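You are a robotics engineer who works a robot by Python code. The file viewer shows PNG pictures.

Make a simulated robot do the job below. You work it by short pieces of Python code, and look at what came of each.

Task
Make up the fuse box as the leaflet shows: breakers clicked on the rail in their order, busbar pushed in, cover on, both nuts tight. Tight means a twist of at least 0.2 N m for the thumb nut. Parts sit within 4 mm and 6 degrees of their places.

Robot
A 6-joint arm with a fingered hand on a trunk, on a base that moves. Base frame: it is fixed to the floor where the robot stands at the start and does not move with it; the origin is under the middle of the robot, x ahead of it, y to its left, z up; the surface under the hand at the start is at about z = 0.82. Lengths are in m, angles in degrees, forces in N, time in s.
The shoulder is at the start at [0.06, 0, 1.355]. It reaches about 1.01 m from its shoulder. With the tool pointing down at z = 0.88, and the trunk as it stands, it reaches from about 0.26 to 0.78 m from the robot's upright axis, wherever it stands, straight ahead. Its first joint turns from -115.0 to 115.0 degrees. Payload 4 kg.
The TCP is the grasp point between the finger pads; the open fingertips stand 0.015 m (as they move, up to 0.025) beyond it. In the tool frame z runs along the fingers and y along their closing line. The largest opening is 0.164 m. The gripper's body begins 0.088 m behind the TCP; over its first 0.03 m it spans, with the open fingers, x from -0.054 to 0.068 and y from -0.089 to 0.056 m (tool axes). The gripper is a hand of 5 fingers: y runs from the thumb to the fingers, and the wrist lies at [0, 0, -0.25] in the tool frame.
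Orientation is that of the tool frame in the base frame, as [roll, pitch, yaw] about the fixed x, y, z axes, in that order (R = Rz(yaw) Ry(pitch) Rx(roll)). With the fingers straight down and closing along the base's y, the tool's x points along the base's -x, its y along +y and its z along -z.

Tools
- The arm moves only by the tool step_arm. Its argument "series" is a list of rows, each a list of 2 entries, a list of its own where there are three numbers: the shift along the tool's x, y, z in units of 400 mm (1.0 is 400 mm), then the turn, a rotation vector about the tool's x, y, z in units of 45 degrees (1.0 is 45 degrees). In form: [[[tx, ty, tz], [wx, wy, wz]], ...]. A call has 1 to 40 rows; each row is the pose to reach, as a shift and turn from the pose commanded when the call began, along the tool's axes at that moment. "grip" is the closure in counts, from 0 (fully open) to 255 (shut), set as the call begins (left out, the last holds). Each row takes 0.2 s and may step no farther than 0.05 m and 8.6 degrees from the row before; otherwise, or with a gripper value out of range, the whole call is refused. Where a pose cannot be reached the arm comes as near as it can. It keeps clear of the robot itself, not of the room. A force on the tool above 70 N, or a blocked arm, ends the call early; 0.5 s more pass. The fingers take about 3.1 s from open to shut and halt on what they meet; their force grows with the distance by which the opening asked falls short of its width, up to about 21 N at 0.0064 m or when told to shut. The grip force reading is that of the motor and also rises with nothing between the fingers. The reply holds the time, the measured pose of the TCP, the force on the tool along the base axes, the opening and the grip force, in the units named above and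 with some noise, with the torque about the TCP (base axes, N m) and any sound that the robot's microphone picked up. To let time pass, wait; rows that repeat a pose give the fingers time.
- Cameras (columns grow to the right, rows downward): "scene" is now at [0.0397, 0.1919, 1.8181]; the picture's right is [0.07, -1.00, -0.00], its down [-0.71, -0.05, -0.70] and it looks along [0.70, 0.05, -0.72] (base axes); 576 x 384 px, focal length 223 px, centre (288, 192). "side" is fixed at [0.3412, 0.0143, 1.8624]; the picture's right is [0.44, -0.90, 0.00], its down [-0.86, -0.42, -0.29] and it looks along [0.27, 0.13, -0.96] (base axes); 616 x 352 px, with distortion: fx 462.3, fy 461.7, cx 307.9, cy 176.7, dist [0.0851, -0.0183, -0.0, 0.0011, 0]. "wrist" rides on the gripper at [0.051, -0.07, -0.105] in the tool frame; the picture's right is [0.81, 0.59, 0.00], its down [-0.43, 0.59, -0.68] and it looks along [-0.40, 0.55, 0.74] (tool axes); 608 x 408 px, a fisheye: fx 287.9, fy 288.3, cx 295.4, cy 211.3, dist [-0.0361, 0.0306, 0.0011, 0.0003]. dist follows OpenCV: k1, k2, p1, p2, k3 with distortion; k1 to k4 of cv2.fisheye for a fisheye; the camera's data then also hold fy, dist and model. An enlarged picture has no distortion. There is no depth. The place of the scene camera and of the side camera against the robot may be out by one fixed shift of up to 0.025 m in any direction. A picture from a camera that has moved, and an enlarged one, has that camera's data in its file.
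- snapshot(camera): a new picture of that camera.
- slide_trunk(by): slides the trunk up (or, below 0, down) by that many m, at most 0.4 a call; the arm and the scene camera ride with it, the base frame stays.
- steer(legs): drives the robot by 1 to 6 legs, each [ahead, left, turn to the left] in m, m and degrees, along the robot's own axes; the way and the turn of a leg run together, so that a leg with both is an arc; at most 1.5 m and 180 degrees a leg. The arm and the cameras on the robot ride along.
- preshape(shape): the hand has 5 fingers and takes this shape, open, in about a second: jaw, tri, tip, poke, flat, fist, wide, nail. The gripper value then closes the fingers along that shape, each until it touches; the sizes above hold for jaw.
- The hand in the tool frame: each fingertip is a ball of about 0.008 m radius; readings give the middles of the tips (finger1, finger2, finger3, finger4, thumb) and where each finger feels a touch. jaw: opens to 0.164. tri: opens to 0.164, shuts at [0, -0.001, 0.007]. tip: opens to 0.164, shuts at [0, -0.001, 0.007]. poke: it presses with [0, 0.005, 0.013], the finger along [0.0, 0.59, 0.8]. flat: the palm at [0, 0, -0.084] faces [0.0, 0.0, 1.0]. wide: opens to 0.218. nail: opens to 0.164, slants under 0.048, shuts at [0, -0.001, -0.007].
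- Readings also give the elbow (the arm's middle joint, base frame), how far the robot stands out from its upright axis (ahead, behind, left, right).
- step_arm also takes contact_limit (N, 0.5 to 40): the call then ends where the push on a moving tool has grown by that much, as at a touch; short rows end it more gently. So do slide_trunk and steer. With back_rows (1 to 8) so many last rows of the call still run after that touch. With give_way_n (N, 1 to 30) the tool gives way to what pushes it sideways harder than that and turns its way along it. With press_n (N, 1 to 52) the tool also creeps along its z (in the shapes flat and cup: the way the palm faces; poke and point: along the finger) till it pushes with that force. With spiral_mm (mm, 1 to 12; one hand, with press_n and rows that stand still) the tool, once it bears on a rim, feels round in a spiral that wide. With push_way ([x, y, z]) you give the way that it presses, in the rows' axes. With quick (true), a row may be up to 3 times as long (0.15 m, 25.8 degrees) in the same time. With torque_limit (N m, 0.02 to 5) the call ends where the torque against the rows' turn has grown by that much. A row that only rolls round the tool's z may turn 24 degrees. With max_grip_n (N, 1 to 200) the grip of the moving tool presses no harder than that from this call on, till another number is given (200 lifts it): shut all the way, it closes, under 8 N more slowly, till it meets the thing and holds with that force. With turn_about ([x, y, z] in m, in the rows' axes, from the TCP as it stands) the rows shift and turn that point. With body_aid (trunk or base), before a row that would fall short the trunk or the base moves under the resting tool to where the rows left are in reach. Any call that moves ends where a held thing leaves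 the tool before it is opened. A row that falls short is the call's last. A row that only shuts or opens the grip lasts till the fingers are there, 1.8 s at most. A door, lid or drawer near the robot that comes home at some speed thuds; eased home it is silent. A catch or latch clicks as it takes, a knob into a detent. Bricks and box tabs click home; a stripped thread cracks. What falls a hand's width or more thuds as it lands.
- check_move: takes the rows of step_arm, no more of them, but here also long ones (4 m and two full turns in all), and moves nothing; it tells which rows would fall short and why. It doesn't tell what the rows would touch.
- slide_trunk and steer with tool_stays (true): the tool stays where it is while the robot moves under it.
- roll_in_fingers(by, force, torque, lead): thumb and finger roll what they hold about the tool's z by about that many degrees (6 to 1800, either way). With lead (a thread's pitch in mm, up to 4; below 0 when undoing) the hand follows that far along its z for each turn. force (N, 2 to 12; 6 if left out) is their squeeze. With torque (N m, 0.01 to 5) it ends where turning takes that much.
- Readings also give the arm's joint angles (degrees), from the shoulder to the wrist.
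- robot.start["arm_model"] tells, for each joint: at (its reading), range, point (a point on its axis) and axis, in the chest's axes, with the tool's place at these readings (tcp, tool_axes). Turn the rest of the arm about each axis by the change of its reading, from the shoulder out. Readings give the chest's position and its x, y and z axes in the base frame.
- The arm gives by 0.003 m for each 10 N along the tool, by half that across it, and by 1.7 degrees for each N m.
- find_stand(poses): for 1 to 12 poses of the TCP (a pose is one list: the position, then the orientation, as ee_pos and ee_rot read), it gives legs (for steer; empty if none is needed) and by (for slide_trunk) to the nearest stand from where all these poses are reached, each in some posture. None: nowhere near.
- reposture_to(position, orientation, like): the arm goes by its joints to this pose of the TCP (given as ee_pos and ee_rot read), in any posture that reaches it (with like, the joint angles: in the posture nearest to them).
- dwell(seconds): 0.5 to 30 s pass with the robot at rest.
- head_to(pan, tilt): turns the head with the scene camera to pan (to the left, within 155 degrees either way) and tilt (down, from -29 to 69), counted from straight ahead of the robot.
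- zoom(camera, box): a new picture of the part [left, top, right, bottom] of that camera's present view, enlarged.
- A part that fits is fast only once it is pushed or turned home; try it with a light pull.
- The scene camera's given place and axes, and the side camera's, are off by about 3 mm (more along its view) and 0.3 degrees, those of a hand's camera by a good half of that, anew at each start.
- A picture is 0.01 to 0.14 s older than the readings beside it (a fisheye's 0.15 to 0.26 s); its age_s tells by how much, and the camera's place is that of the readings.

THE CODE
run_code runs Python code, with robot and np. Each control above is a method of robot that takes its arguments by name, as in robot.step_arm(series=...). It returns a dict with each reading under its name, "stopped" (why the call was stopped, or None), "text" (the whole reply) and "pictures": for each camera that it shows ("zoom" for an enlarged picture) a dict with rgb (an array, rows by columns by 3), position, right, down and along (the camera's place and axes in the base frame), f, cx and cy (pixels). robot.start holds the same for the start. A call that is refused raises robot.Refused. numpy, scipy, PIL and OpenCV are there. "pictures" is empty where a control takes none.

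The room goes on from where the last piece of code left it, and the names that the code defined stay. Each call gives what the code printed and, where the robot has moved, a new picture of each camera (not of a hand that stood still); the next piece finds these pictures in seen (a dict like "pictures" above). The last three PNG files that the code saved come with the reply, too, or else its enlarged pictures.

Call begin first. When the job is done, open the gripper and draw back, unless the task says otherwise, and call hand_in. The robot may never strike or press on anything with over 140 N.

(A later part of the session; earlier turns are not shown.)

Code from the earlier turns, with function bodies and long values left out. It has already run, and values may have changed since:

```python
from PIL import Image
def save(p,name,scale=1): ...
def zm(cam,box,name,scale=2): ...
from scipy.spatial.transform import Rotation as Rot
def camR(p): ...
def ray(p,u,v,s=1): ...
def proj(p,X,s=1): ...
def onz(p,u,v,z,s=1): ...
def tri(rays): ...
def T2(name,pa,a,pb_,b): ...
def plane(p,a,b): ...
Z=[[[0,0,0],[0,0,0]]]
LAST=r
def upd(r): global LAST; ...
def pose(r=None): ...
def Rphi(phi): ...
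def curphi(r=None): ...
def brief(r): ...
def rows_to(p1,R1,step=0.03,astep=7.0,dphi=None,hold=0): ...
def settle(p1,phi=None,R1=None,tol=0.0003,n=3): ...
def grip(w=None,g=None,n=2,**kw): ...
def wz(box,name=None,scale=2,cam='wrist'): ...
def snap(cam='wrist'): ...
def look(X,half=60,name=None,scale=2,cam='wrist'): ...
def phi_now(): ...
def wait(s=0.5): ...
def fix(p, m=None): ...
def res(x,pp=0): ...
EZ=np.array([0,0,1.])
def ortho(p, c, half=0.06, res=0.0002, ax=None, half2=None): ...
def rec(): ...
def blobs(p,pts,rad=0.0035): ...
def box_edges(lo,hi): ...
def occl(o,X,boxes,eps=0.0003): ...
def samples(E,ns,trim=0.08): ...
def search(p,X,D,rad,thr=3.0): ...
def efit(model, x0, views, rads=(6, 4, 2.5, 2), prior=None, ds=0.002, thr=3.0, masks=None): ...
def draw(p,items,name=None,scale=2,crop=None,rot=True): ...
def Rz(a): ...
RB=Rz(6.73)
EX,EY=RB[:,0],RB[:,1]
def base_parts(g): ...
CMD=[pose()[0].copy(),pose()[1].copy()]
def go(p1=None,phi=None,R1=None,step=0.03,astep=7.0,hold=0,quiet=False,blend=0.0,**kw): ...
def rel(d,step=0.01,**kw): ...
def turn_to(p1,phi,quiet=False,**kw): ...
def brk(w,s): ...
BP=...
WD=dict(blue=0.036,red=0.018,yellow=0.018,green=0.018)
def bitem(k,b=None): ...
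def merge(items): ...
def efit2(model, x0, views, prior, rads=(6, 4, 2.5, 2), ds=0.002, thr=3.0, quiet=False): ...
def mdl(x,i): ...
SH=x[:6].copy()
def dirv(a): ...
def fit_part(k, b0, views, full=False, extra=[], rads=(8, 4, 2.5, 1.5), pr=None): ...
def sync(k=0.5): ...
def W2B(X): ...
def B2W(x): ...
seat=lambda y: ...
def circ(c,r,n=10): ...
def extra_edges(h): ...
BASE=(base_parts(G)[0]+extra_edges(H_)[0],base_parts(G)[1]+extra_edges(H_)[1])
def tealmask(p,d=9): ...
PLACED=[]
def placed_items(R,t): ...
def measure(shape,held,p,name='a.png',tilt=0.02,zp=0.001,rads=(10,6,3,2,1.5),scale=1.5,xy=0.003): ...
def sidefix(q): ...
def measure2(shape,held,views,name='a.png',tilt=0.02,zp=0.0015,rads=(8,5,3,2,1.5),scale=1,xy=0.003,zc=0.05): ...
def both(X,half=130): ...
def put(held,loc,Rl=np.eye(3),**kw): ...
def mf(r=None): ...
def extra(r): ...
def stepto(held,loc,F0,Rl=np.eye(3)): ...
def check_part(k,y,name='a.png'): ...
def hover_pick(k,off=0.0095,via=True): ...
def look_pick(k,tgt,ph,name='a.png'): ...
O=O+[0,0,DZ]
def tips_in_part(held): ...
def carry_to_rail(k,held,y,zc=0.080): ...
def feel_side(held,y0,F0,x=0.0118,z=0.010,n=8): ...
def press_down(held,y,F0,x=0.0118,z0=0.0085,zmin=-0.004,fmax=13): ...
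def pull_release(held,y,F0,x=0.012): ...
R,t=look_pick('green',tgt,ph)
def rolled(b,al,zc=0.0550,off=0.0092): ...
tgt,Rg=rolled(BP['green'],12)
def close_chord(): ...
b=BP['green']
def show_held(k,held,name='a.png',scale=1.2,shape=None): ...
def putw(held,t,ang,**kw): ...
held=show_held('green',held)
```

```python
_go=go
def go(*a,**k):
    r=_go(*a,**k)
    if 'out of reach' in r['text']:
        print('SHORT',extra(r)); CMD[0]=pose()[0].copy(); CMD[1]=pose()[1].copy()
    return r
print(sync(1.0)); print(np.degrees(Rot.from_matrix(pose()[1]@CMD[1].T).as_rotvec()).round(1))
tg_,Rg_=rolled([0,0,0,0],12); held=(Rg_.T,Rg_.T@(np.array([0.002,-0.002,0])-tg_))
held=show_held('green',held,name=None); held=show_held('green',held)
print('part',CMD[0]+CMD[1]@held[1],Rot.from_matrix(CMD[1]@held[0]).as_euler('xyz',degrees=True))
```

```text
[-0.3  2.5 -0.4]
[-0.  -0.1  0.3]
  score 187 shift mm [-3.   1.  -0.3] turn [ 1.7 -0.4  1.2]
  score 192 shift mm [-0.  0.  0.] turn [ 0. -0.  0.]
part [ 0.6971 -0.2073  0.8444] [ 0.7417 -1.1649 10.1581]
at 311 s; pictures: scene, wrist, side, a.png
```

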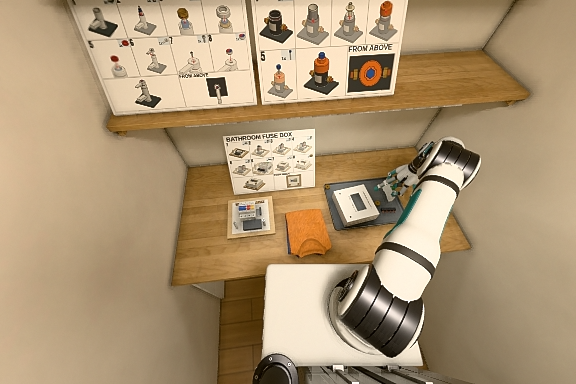

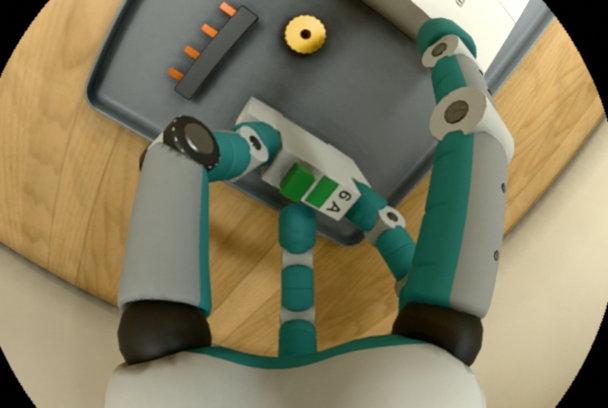

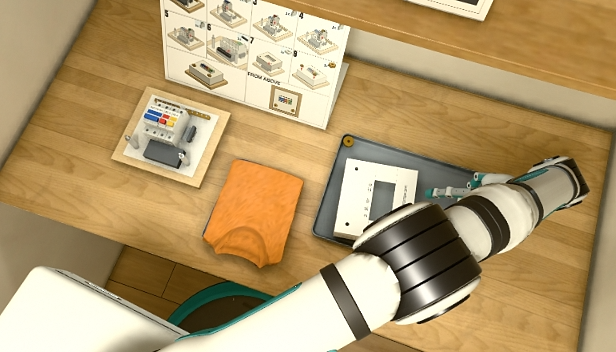

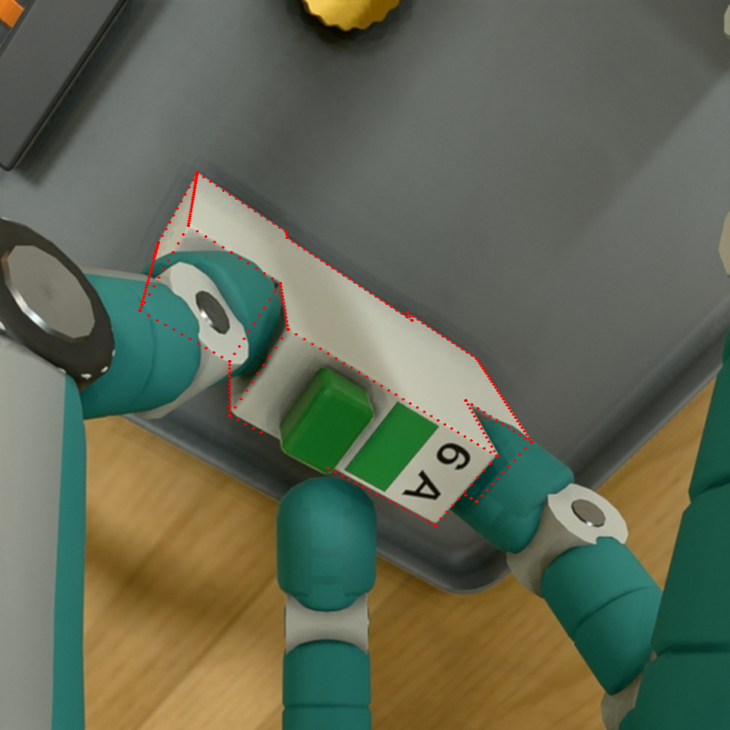

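```python
putw(held,[0.697,-0.210,0.828],10,step=0.006,quiet=True,hold=1); wait(1); F0=mf()
for z in np.arange(0.826,0.818,-0.001):
    putw(held,[0.697,-0.210,z],10,hold=4,quiet=True); F=mf()-F0; print(z,F.round(1))
    if F[2]>1.5: break
grip(0.062,n=4)
BP['green']=[0.697,-0.210,0.8232,10]
def chk(p1,R1):
    p0,R0=CMD; d=R0.T@(np.array(p1)-p0); w=np.degrees(Rot.from_matrix(R0.T@R1).as_rotvec()); print(robot.check_move(series=[[list(d/0.4),list(w/45)]])['text'])
tgt,Rg=rolled(BP['green'],24); chk(tgt,Rg)
R,t=look_pick('green',tgt,0)
```

```text
0.826 [0.3 0.3 0.2]
0.825 [-0.1  0.5  0.4]
0.824 [0.2 0.5 0. ]
0.823 [0.1 0.3 0.4]
0.822 [0.8 0.  0.9]
0.821 [0.2 0.  2.9]
t 321.4 pos [0.6985, -0.2204, 0.8819] rot [-176.6, -9.8, 80.5] phi -8.9 F [0.0, 0.5, 0.2] T [0.0, -0.01, -0.01] w 0.0615 ff 0.1 j7 -31.8 stop None | mean force: [-0.41, -0.33, 0.98]
  tips [[0.1116, -0.036, -0.0087], [0.0229, 0.0318, 0.0058], [-0.022, 0.0308, 0.0068], [-0.1106, -0.0367, -0.0088], [-0.0003, -0.0365, 0.0063]]
every row is in reach
fingertips at the last pose, as now bent (base frame): [[0.68, -0.12, 0.938], [0.733, -0.202, 0.881], [0.725, -0.243, 0.863], [0.647, -0.323, 0.851], [0.66, -0.216, 0.881]]
  efit n 183 inl 180 med 0.23
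green [ 0.6983 -0.2117  0.8239] [0.0677 0.0526 9.1882] was [ 0.697  -0.21    0.8232 10.    ]
at 321 s; pictures: scene, wrist, side, a.png
```

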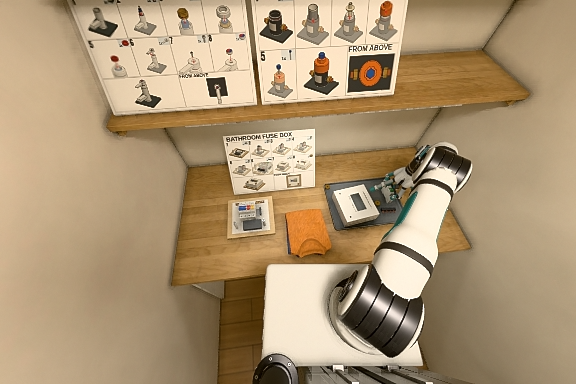

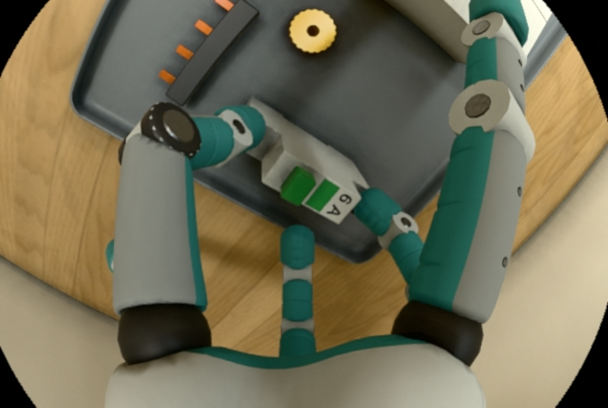

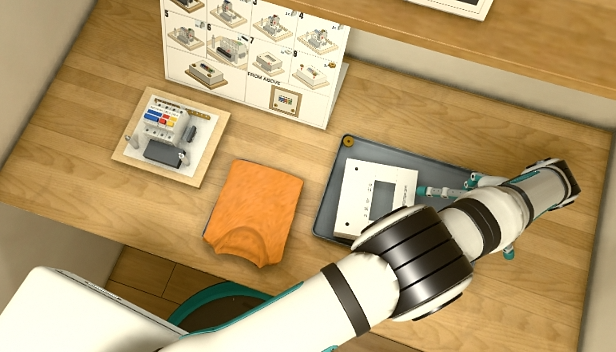

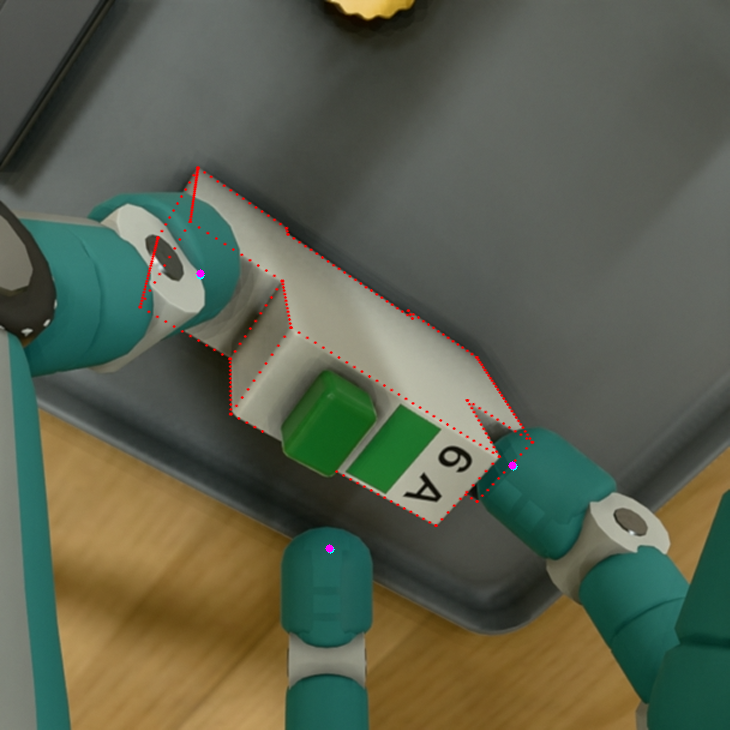

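```python
BP['green']=[t[0],t[1],0.8232,Rot.from_matrix(R).as_euler('xyz',degrees=True)[2]]
tgt,Rg=rolled(BP['green'],24,zc=0.0558,off=0.0092)
rel([0,0,0.004],step=0.002,quiet=True)
go(tgt+[0,0,0.003],R1=Rg,step=0.003,astep=2.5,contact_limit=3)
go(tgt,step=0.002,contact_limit=3)
close_chord()
b=BP['green']; held=(CMD[1].T@Rz(b[3]),CMD[1].T@(np.array(b[:3])-CMD[0]))
rel([0,0,0.006],step=0.002,hold=3)
held=show_held('green',held,name=None); held=show_held('green',held); tips_in_part(held)
```

```text
t 324.0 pos [0.6979, -0.223, 0.8851] rot [-172.7, -22.6, 79.9] phi -7.3 F [0.2, 0.4, -0.7] T [0.04, 0.03, 0.03] w 0.0615 ff 0.0 j7 -35.5 stop None | 
     meas-cmd mm [-0.4 -0.   0.6] [-0.2 -0.5  0.1]
t 324.9 pos [0.6967, -0.2239, 0.8828] rot [-172.6, -22.6, 79.9] phi -7.2 F [-0.2, 0.1, -0.8] T [-0.02, -0.02, -0.02] w 0.0615 ff 0.0 j7 -35.5 stop None | 
     meas-cmd mm [-1.6 -0.9  1.3] [-0.2 -0.4  0.1]
t 330.7 pos [0.6992, -0.2234, 0.8824] rot [-172.7, -22.6, 79.9] phi -7.3 F [0.6, 0.1, 1.8] T [0.03, 0.01, 0.0] w 0.0407 ff 13.3 j7 -35.5 stop None | mean force: [-0.25, -0.11, 0.92] | touch: [-, [0.0158, 0.0212, 0.0074], -, -, [0.0017, -0.0228, 0.0064]]
  tips [[0.0897, -0.0291, 0.0049], [0.017, 0.0261, 0.0068], [-0.0101, 0.0129, 0.0027], [-0.0907, -0.0285, 0.0053], [-0.0003, -0.0275, 0.0062]]
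t 333.9 pos [0.6968, -0.223, 0.8869] rot [-172.6, -22.6, 79.9] phi -7.2 F [0.5, 0.1, 0.1] T [0.0, 0.01, -0.07] w 0.0403 ff 11.4 j7 -35.6 stop None | mean force: [-0.13, 0.0, -0.82] | touch: [-, [0.0164, 0.0195, 0.0064], -, -, [0.0017, -0.0216, 0.0059]]
     meas-cmd mm [-1.5 -0.  -0.6] [-0.2 -0.4  0.1]
  score 158 shift mm [-2.1 -0.9  1.7] turn [-0.4 -0.7 -1. ]
  score 158 shift mm [0.1 0.  1.2] turn [-0.   0.1  0. ]
    f1 [-0.8 77.6 89.8]    f2 [30.2  0.4 52.2]    f3 [ 11.3 -21.5  47.8]    f4 [-53.9 -79.6  19.1]    th [-26.1  -0.7  53.3]
at 335 s; pictures: scene, wrist, side, a.png
```

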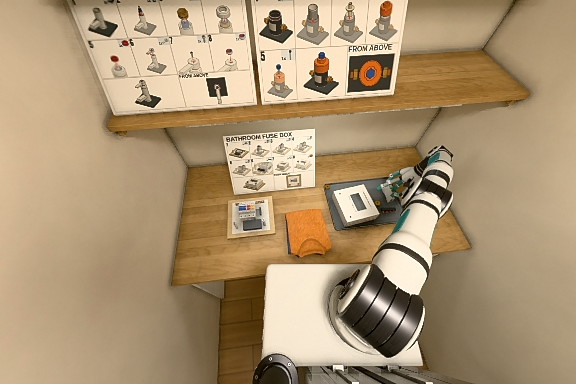

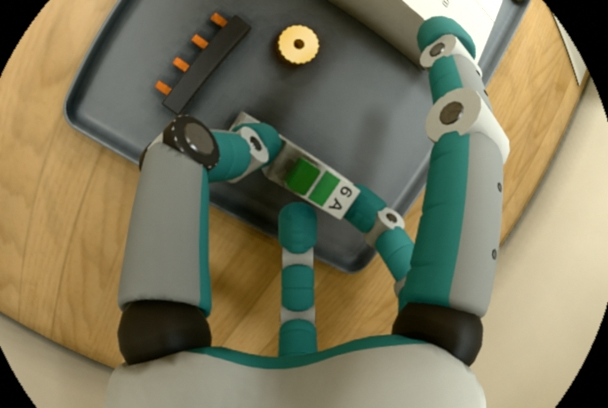

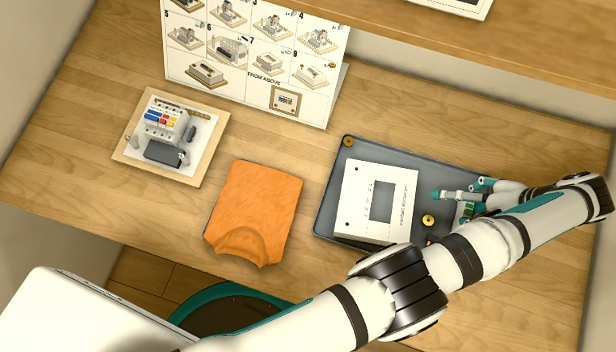

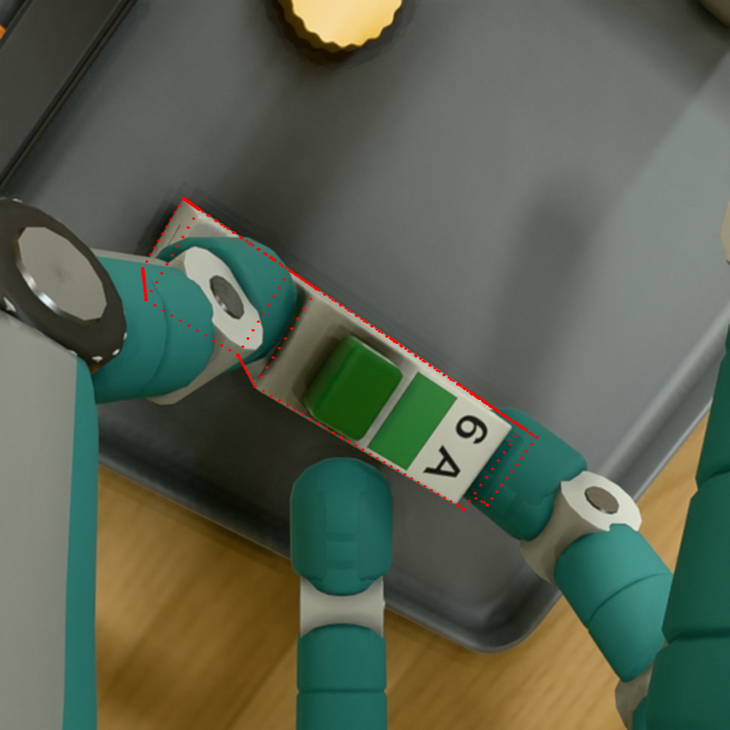

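```python
print(LAST['joint angles'])
held=(Rg.T@Rz(b[3]),Rg.T@(np.array(b[:3])-tgt-dirv(b[3]+90)*0.0009-dirv(b[3])*0.001))
rel([-0.01,0.0,0.03],step=0.01,quiet=True)
go([0.62,-0.19,0.975],step=0.015,quiet=True)
go([0.56,0.15,1.0],step=0.025,quiet=True)
put(held,[0.012,-0.0375,0.10],step=0.025,quiet=True)
put(held,[0.012,-0.0375,0.075],step=0.01,hold=1); print(sync(0.8))
vs=both(seat(-0.036)+[0,0,0.08],140)
ps=snap('scene'); print(proj(ps,seat(-0.02)+[0,0.0215,0.04]))
sc=look(seat(-0.02)+[0,0.0215,0.04],48,'b.png',1.5,cam='scene')
loc,Rl,h2=measure2(brk(WD['green'],SH),held,vs,name='a.png',zp=0.0007,tilt=0.012)
```

```text
[38.9, 97.0, 0.0, 21.0, 16.2, 80.1, -35.6]
t 345.8 pos [0.5961, 0.4218, 0.9733] rot [-172.6, -22.7, 77.4] phi -9.7 F [-0.2, -0.2, -1.4] T [-0.04, 0.0, -0.06] w 0.0397 ff 9.1 j7 -17.2 stop None | touch: [-, [0.0158, 0.0195, 0.0072], -, -, [0.0024, -0.0233, 0.0074]]
     meas-cmd mm [-0.9 -0.5 -0.3] [-0.1 -0.4  0.1]
[-1.8 -0.3 -0.4]
[[254.5647 208.9031]]
  efit n 2148 inl 1900 med 0.28
  part in box frame mm [ 11.16 -37.63  74.64] rot [ 0.49 -0.23 -0.73] base shifts [[-0.7, 0.3, 0.7], [-0.1, -0.0, -0.0]]
at 346 s; pictures: scene, wrist, side, b.png, a.png
```

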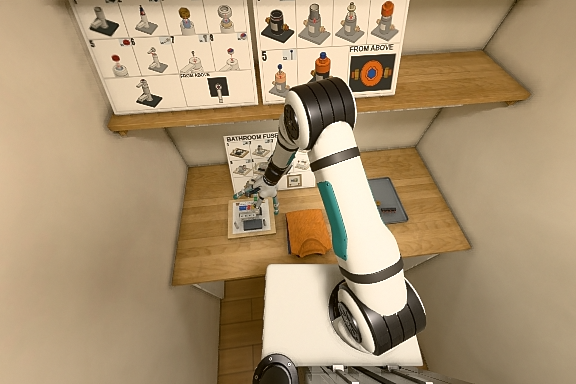

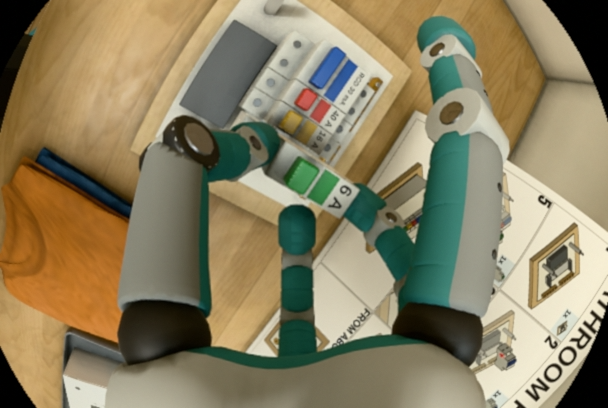

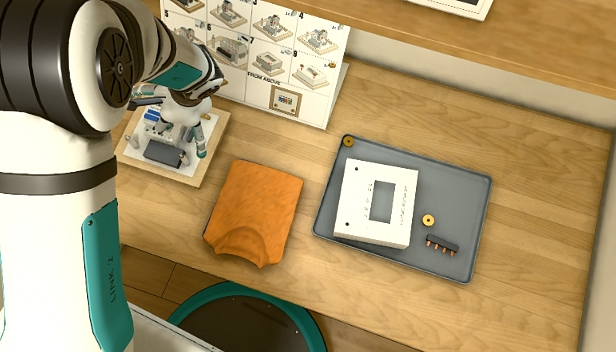

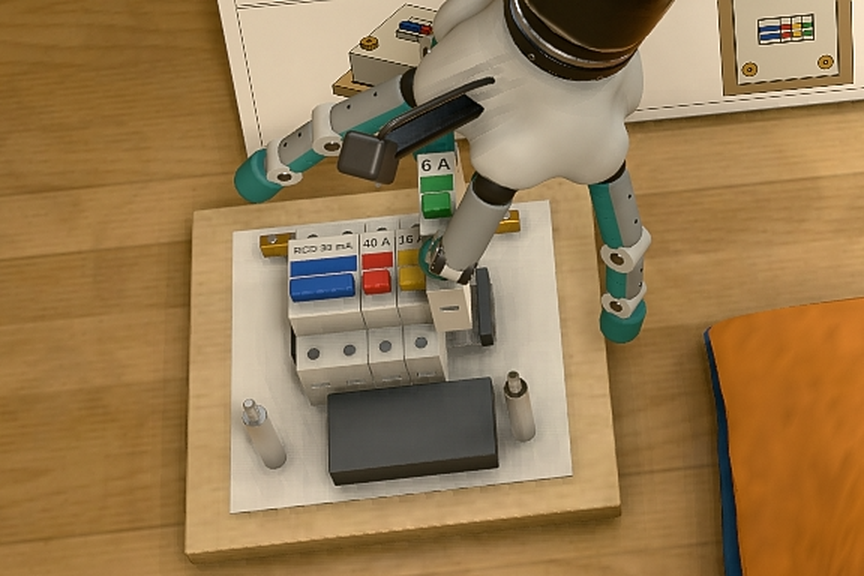

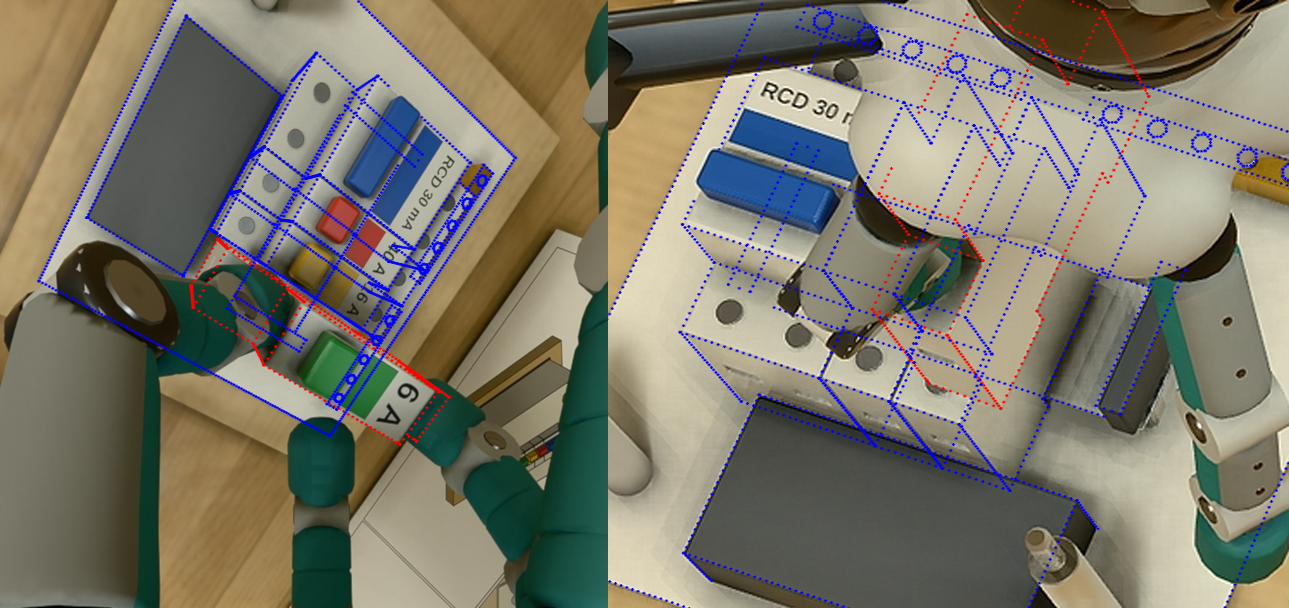

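```python
held=h2
put(held,[0.012,-0.0380,0.029],step=0.005,contact_limit=3)
vs=both(seat(-0.036)+[0,0,0.06],140)
loc,Rl,held=measure2(brk(WD['green'],SH),held,vs,name='a.png',zp=0.0007,tilt=0.012)
put(held,[0.012,-0.0375,0.0255],step=0.003,quiet=True); wait(1); F0=mf(); print(F0,LAST['finger_force'])
yc=feel_side(held,-0.0368,F0,x=0.012,z=0.0255)
```

```text
t 349.5 pos [0.5962, 0.4207, 0.9289] rot [-172.3, -22.5, 78.4] phi -8.6 F [0.1, 0.1, -0.7] T [0.0, 0.0, -0.03] w 0.0391 ff 9.1 j7 -22.4 stop None | touch: [-, [0.0169, 0.02, 0.0071], -, -, [0.0022, -0.0234, 0.0067]]
     meas-cmd mm [-0.6 -1.6  1.2] [ 0.2 -0.2  0.5]
  efit n 1994 inl 1754 med 0.42
  part in box frame mm [ 11.49 -38.82  28.84] rot [-0.44  0.18 -0.92] base shifts [[0.1, 0.7, 1.2], [-0.1, -0.1, -0.0]]
[ 0.09 -0.26 -0.98] 10.7
   [ 12.  -36.8  25.5] F [-0.1 -0.1 -0.1] T [ 0.01 -0.04  0.01] z 0.9245 w 0.0398 
   [ 12.  -36.3  25.5] F [-0.1  0.2  0.4] T [-0.   -0.01 -0.02] z 0.9246 w 0.0398 
   [ 12.  -35.8  25.5] F [-0.  -0.9 -0.1] T [-0.04  0.02  0.  ] z 0.9246 w 0.0398
at 355 s; pictures: scene, wrist, side, a.png
```

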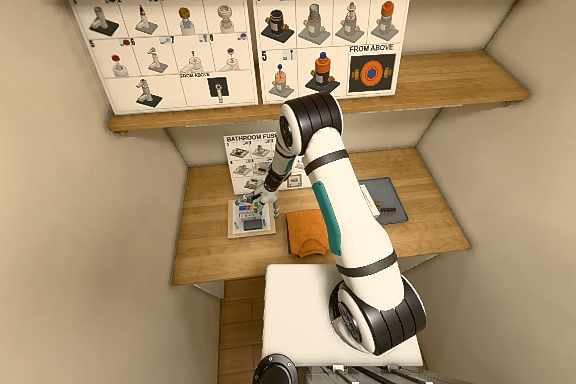

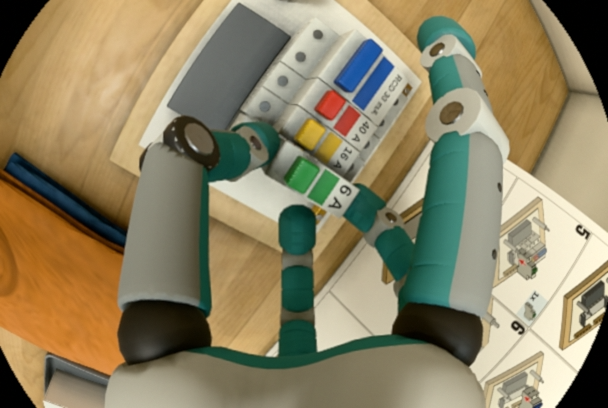

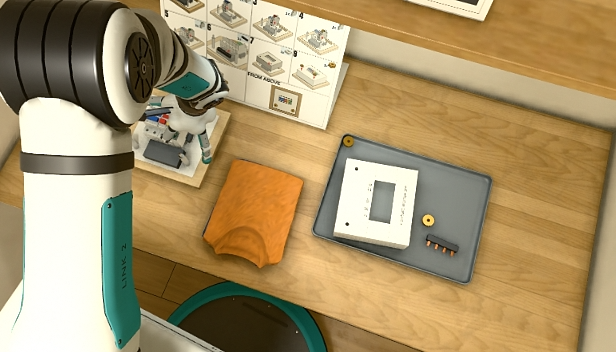

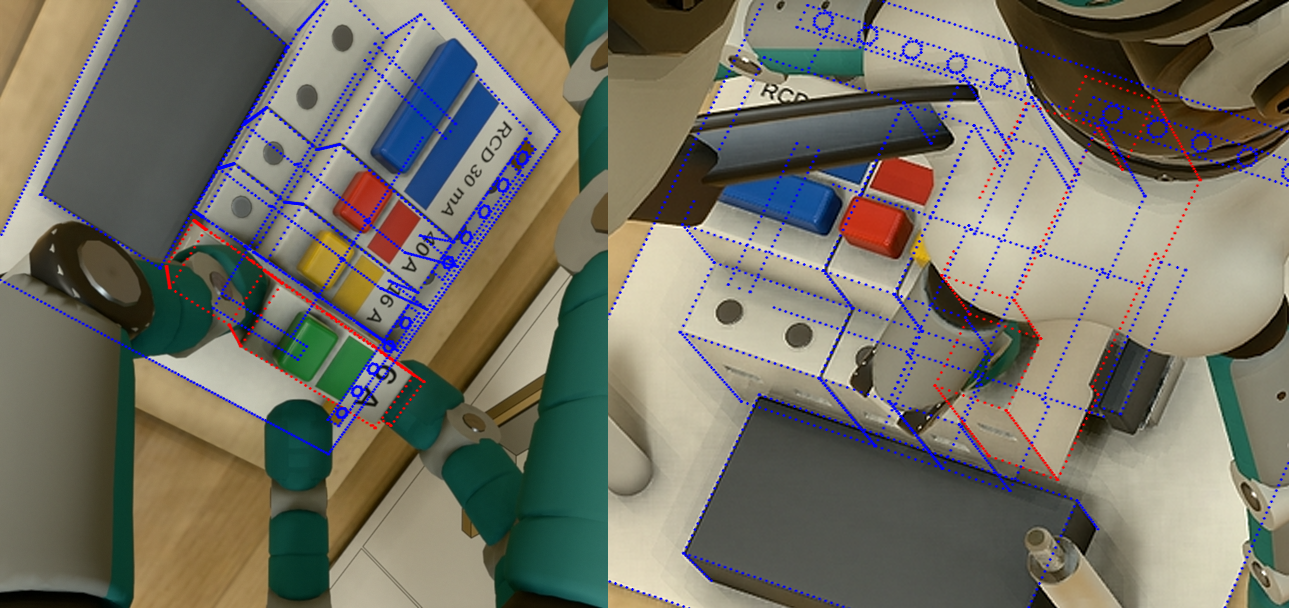

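```python
for z in list(np.arange(0.0235,0.0155,-0.0015))+[0.014,0.012,0.010]:
    F=stepto(held,[0.012,-0.0357,z],F0)
    if F[2]>2.5: break
vs=both(seat(-0.036)+[0,0,0.06],140)
loc,Rl,h2=measure2(brk(WD['green'],SH),held,vs,name=None,zp=0.001,tilt=0.012)
save(vs[0],'a.png',1.3)
```

```text
[ 12.  -35.7  23.5] F [-0.  -0.1  0.1] T [-0.03 -0.01 -0.06] z 0.9232 w 0.0398 
   [ 12.  -35.7  22. ] F [-0.2  0.3  0. ] T [-0.03 -0.02 -0.02] z 0.9209 w 0.0398 
   [ 12.  -35.7  20.5] F [-0.4  0.2  0.1] T [-0.03 -0.01 -0.04] z 0.9191 w 0.0398 
   [ 12.  -35.7  19. ] F [0.  0.2 0. ] T [-0.   -0.03 -0.02] z 0.9186 w 0.0398 
   [ 12.  -35.7  17.5] F [-0.1  0.4  0.3] T [-0.01  0.    0.  ] z 0.9172 w 0.0398 
   [ 12.  -35.7  16. ] F [-0.3 -0.1  0.2] T [-0.   -0.02 -0.07] z 0.9151 w 0.0398 
   [ 12.  -35.7  14. ] F [-0.1  0.   0.3] T [ 0.02 -0.   -0.02] z 0.9130 w 0.0398 
   [ 12.  -35.7  12. ] F [-0.3 -0.4  0. ] T [-0.02 -0.02 -0.04] z 0.9111 w 0.0396 
   [ 12.  -35.7  10. ] F [-0.  -0.3 -0.2] T [-0.03 -0.04 -0.03] z 0.9088 w 0.0395 
  efit n 1763 inl 1573 med 0.36
  part in box frame mm [ 13.58 -35.62   8.32] rot [-0.06 -0.6  -0.03] base shifts [[0.4, -0.2, 0.7], [0.0, -0.0, 0.0]]
at 365 s; pictures: scene, wrist, side, a.png
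```

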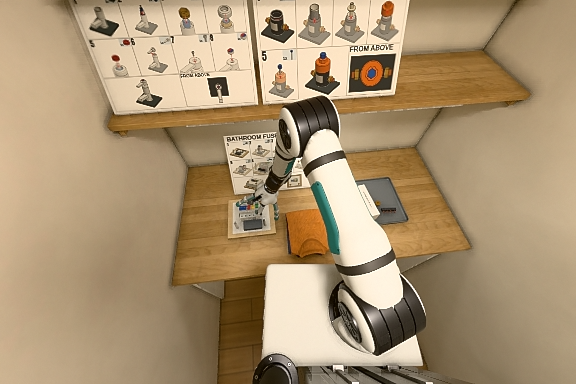

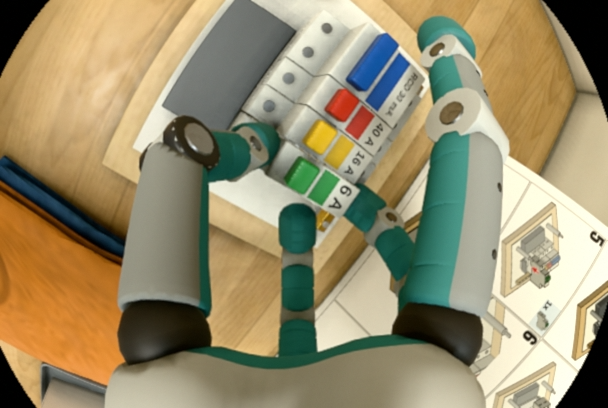

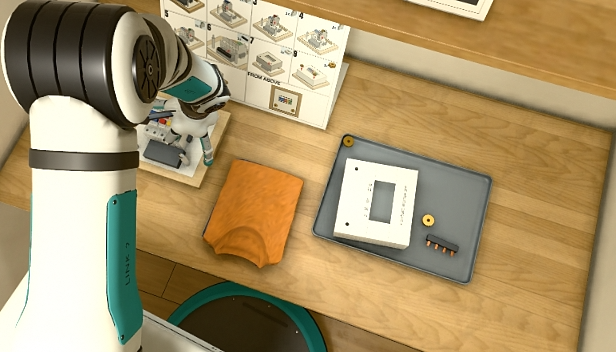

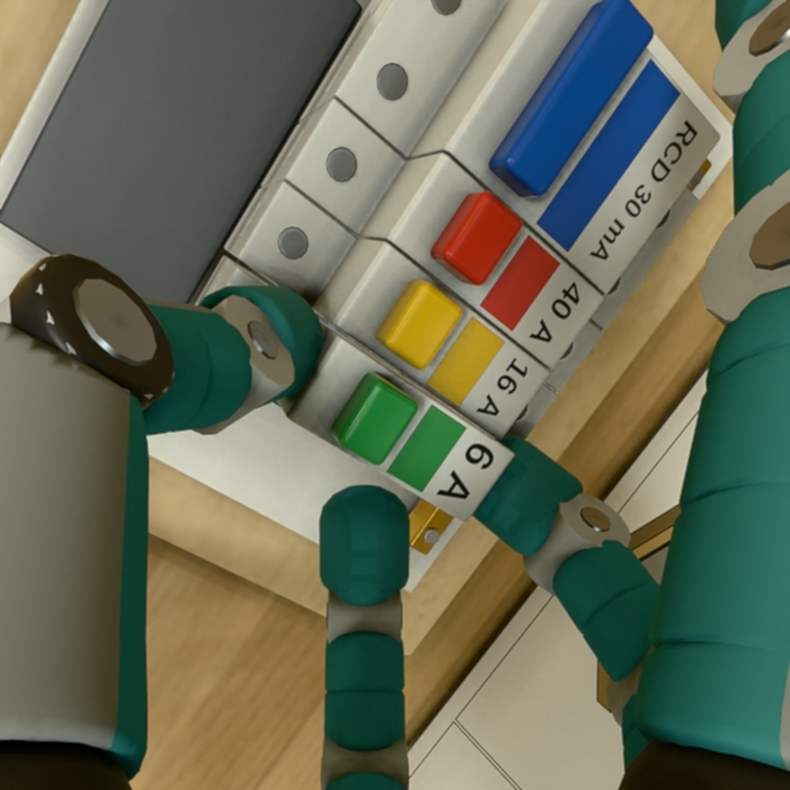

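```python
sn,z=press_down(held,-0.0357,F0,x=0.0116)
vs=both(seat(-0.036)+[0,0,0.06],140); save(vs[0],'a.png',1.3)
```

```text
[ 11.6 -35.7   8.5] F [ 0.2 -0.2  0.2] T [ 0.04 -0.03 -0.04] z 0.9073 w 0.0394 
   [ 11.6 -35.7   7.5] F [ 0.2 -0.3  0.2] T [-0.03 -0.01  0.01] z 0.9057 w 0.0394 
   [ 11.6 -35.7   6.5] F [-0.1 -0.2  0.4] T [-0.04 -0.03 -0.06] z 0.9055 w 0.0394 
   [ 11.6 -35.7   5.5] F [0.1 0.2 0.1] T [-0.03 -0.01 -0.02] z 0.9052 w 0.0398 
   [ 11.6 -35.7   4.5] F [-0.2  0.2  0.6] T [ 0.01 -0.01 -0.03] z 0.9042 w 0.0396 
   [ 11.6 -35.7   3.5] F [ 0.2  0.3 -0.1] T [-0.05 -0.   -0.02] z 0.9018 w 0.0397 
   [ 11.6 -35.7   2.5] F [ 0.5 -0.1  0.1] T [-0.   -0.02 -0.04] z 0.9017 w 0.0402 
   [ 11.6 -35.7   1.5] F [0.5 0.4 2.2] T [-0.   -0.02 -0.03] z 0.9007 w 0.0401 
   [ 11.6 -35.7   0.5] F [0.1 0.5 3.7] T [ 0.06 -0.01 -0.02] z 0.9004 w 0.0394 
   [ 11.6 -35.7  -0.5] F [1.  0.8 5.7] T [ 0.06 -0.01 -0.03] z 0.9006 w 0.0402 heard: snap
at 379 s; pictures: scene, wrist, side, a.png
```

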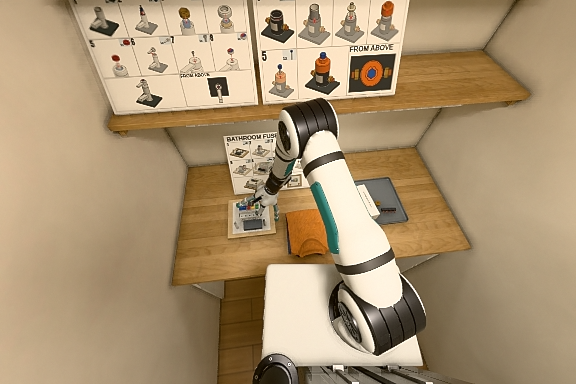

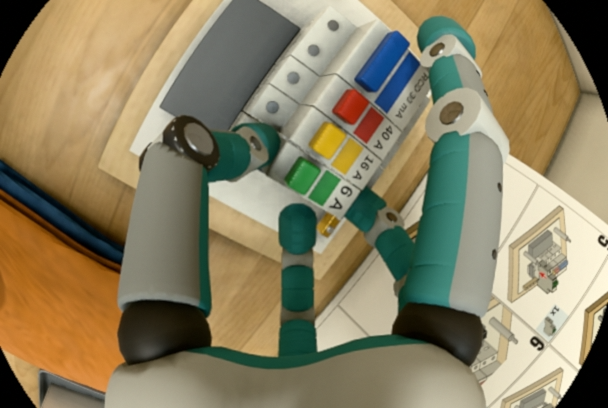

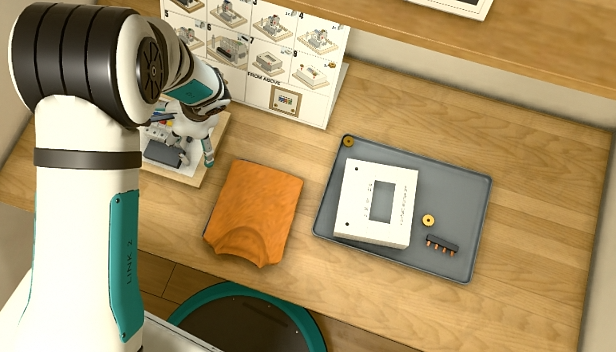

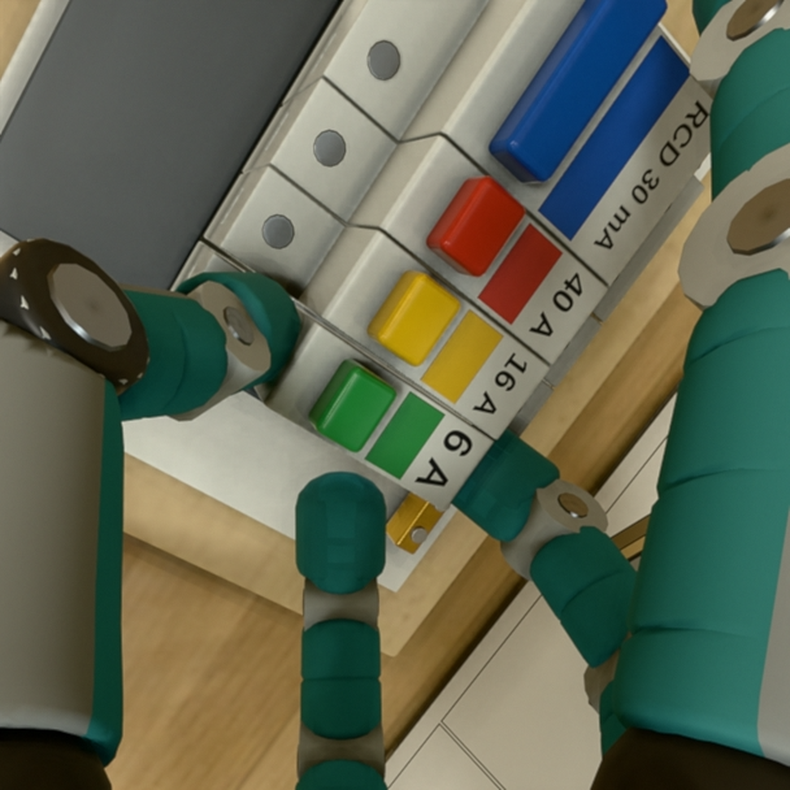

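```python
for z in (0.002,0.0035,0.0045,0.0055):
    F=stepto(held,[0.0116,-0.0357,z],F0)
    if F[2]<-2.5: break
stepto(held,[0.0116,-0.0357,0.003],F0)
grip(0.057,n=3); rel([0,0,0.03],step=0.006,contact_limit=4,quiet=True); rel([0,0,0.05],step=0.02,quiet=True)
PLACED.append(('green',-0.0357))
go(B2W([-0.10,-0.01,0.14]),phi=6.73+36,quiet=True,grip=0)
go(B2W([-0.11,-0.01,0.10]),step=0.01); wait(); print(sync())
pf=fix(look(B2W([-0.035,-0.005,0.03]),75))
def base_fit(p,rads=(10,6,3,2,1.5)):
    p['mask']=tealmask(p)
    def m(x,i):
        Rb=Rot.from_rotvec(x[3:]).as_matrix()@RB; tb=O+x[:3]; return [(*BASE,Rb,tb)]+placed_items(Rb,tb)
    x=efit2(m,np.zeros(6),[p],[0.0015,0.0015,0.001,0.002,0.002,0.003],rads=rads); print('  base shift',(x[:3]*1000).round(1))
    Rb=Rot.from_rotvec(x[3:]).as_matrix()@RB; q=dict(p); A=RB@Rb.T; q['position']=O+A@(p['position']-O-x[:3]); q['right'],q['down'],q['along']=(A@camR(p)).T; return q
pf2=base_fit(pf); save(pf,'a.png',1.3)
o=ortho(pf2,B2W([-0.0295,0,0.032]),0.016,0.0001,ax=(EZ,EY),half2=0.05); Image.fromarray(o).save('b.png')
```

```text
[ 11.6 -35.7   2. ] F [0.4 1.  0.3] T [-0.03 -0.03  0.  ] z 0.9013 w 0.0399 
   [ 11.6 -35.7   3.5] F [ 0.4  0.3 -2.9] T [-0.05 -0.    0.  ] z 0.9015 w 0.0393 
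   [ 11.6 -35.7   3. ] F [ 0.1 -0.6 -2.9] T [-0.04  0.04 -0.02] z 0.9014 w 0.0396 
t 384.8 pos [0.5968, 0.4233, 0.9018] rot [-172.3, -22.7, 78.9] phi -8.1 F [0.9, -0.2, 0.4] T [0.02, -0.03, 0.02] w 0.0568 ff 0.1 j7 -25.8 stop None | mean force: [-0.02, -0.51, -0.93]
  tips [[0.1115, -0.0374, -0.0104], [0.0222, 0.0306, 0.0068], [-0.0217, 0.0289, 0.0067], [-0.1122, -0.0369, -0.0106], [0.0001, -0.037, 0.0068]]
t 391.2 pos [0.4712, 0.4444, 0.9399] rot [179.7, 0.0, 133.0] phi 43.0 F [-0.2, 0.9, 0.2] T [0.0, 0.01, -0.01] w 0.1634 ff 0.0 j7 1.0 stop None | 
     meas-cmd mm [-1.  -1.2 -0.4] [ 0.2 -0.2  0.3]
[-1.4 -0.9  0.1]
  efit n 770 inl 620 med 0.35
  base shift [-0.1  1.2  0.5]
at 392 s; pictures: scene, wrist, side, a.png, b.png
```

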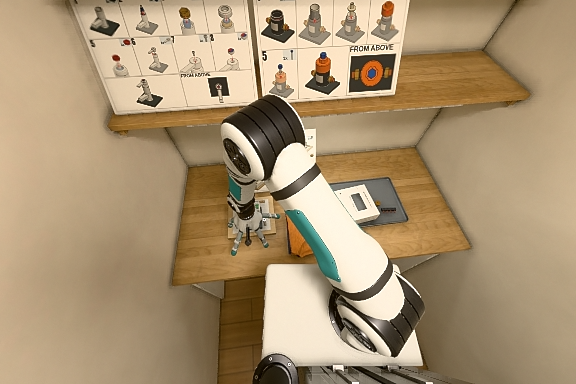

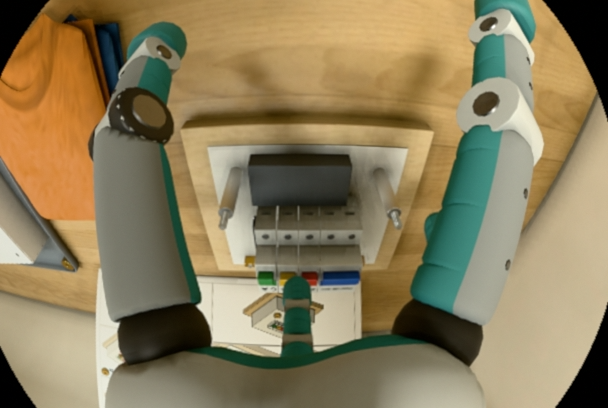

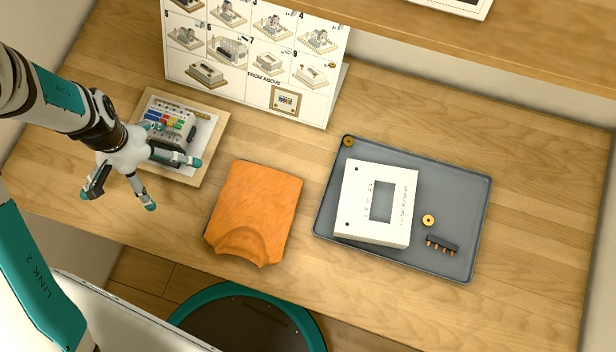

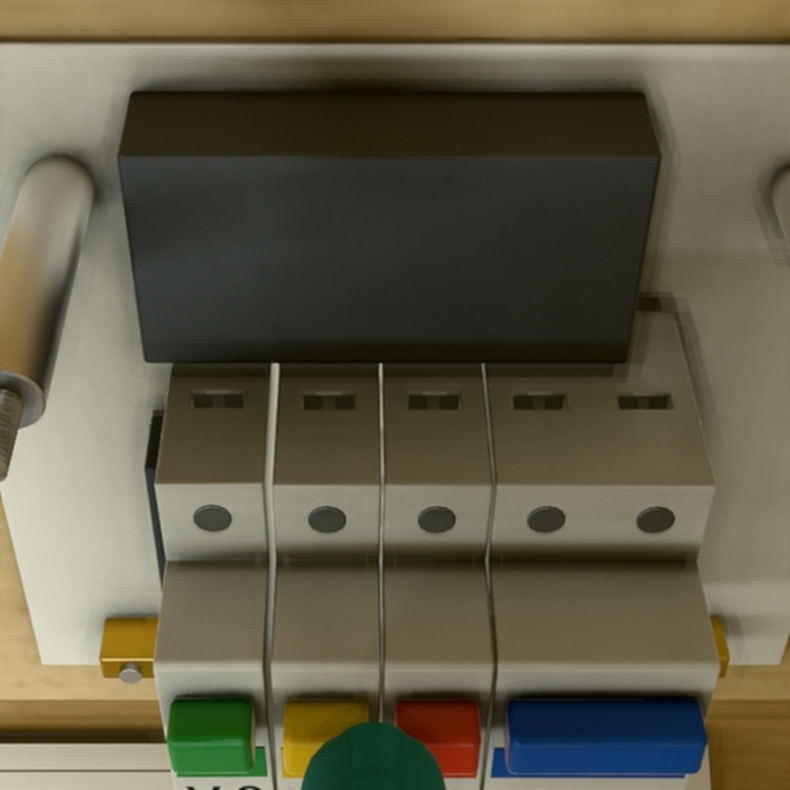

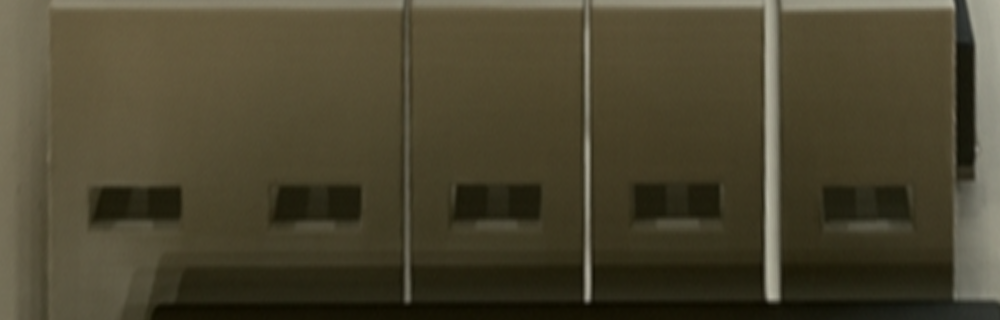

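```python
PLACED[-1]=('green',-0.0366)
go(B2W([-0.11,-0.01,0.16]),quiet=True)
turn_to([0.56,0.1,1.0],20,quiet=True)
turn_to([0.60,-0.20,0.93],0,quiet=True); wait(); print(sync(0.7))
CB=np.array([0.617,-0.201,0.831]); U=[fix(look(CB,70))]
turn_to([0.615,-0.20,0.93],100,quiet=True); wait(); U.append(fix(look(CB,70)))
turn_to([0.62,-0.21,0.93],-140,quiet=True); wait(); U.append(fix(look(CB,70)))
def bus(s):
    L,w,h,tl,tw,z0,z1=s   # teeth toward +x
    body=([-w/2,-L/2,0],[w/2,L/2,h]); E=[e for e in box_edges(*body)]; Bx=[body]
    for y in (-0.027,-0.009,0.009,0.027):
        t=([w/2-0.001,y-tw/2,z0],[w/2+tl,y+tw/2,z1]); Bx.append(t)
        E+=[(np.array([w/2,y+sg*tw/2,z]),np.array([w/2+tl,y+sg*tw/2,z])) for sg in (1,-1) for z in (z0,z1)]+[(np.array([w/2+tl,y-tw/2,z]),np.array([w/2+tl,y+tw/2,z])) for z in (z0,z1)]
    return E,Bx
BS=np.array([0.068,0.012,0.014,0.012,0.0045,0.0065,0.0085]); bp=[0.618,-0.201,0.8232,180]
Image.fromarray(np.hstack([draw(p,[((*bus(BS),Rz(bp[3]),np.array(bp[:3])),(255,0,0))],scale=0.8) for p in U])).save('a.png')
```

```text
[ 2.2 -0.   1.8]
at 412 s; pictures: scene, wrist, side, a.png
```

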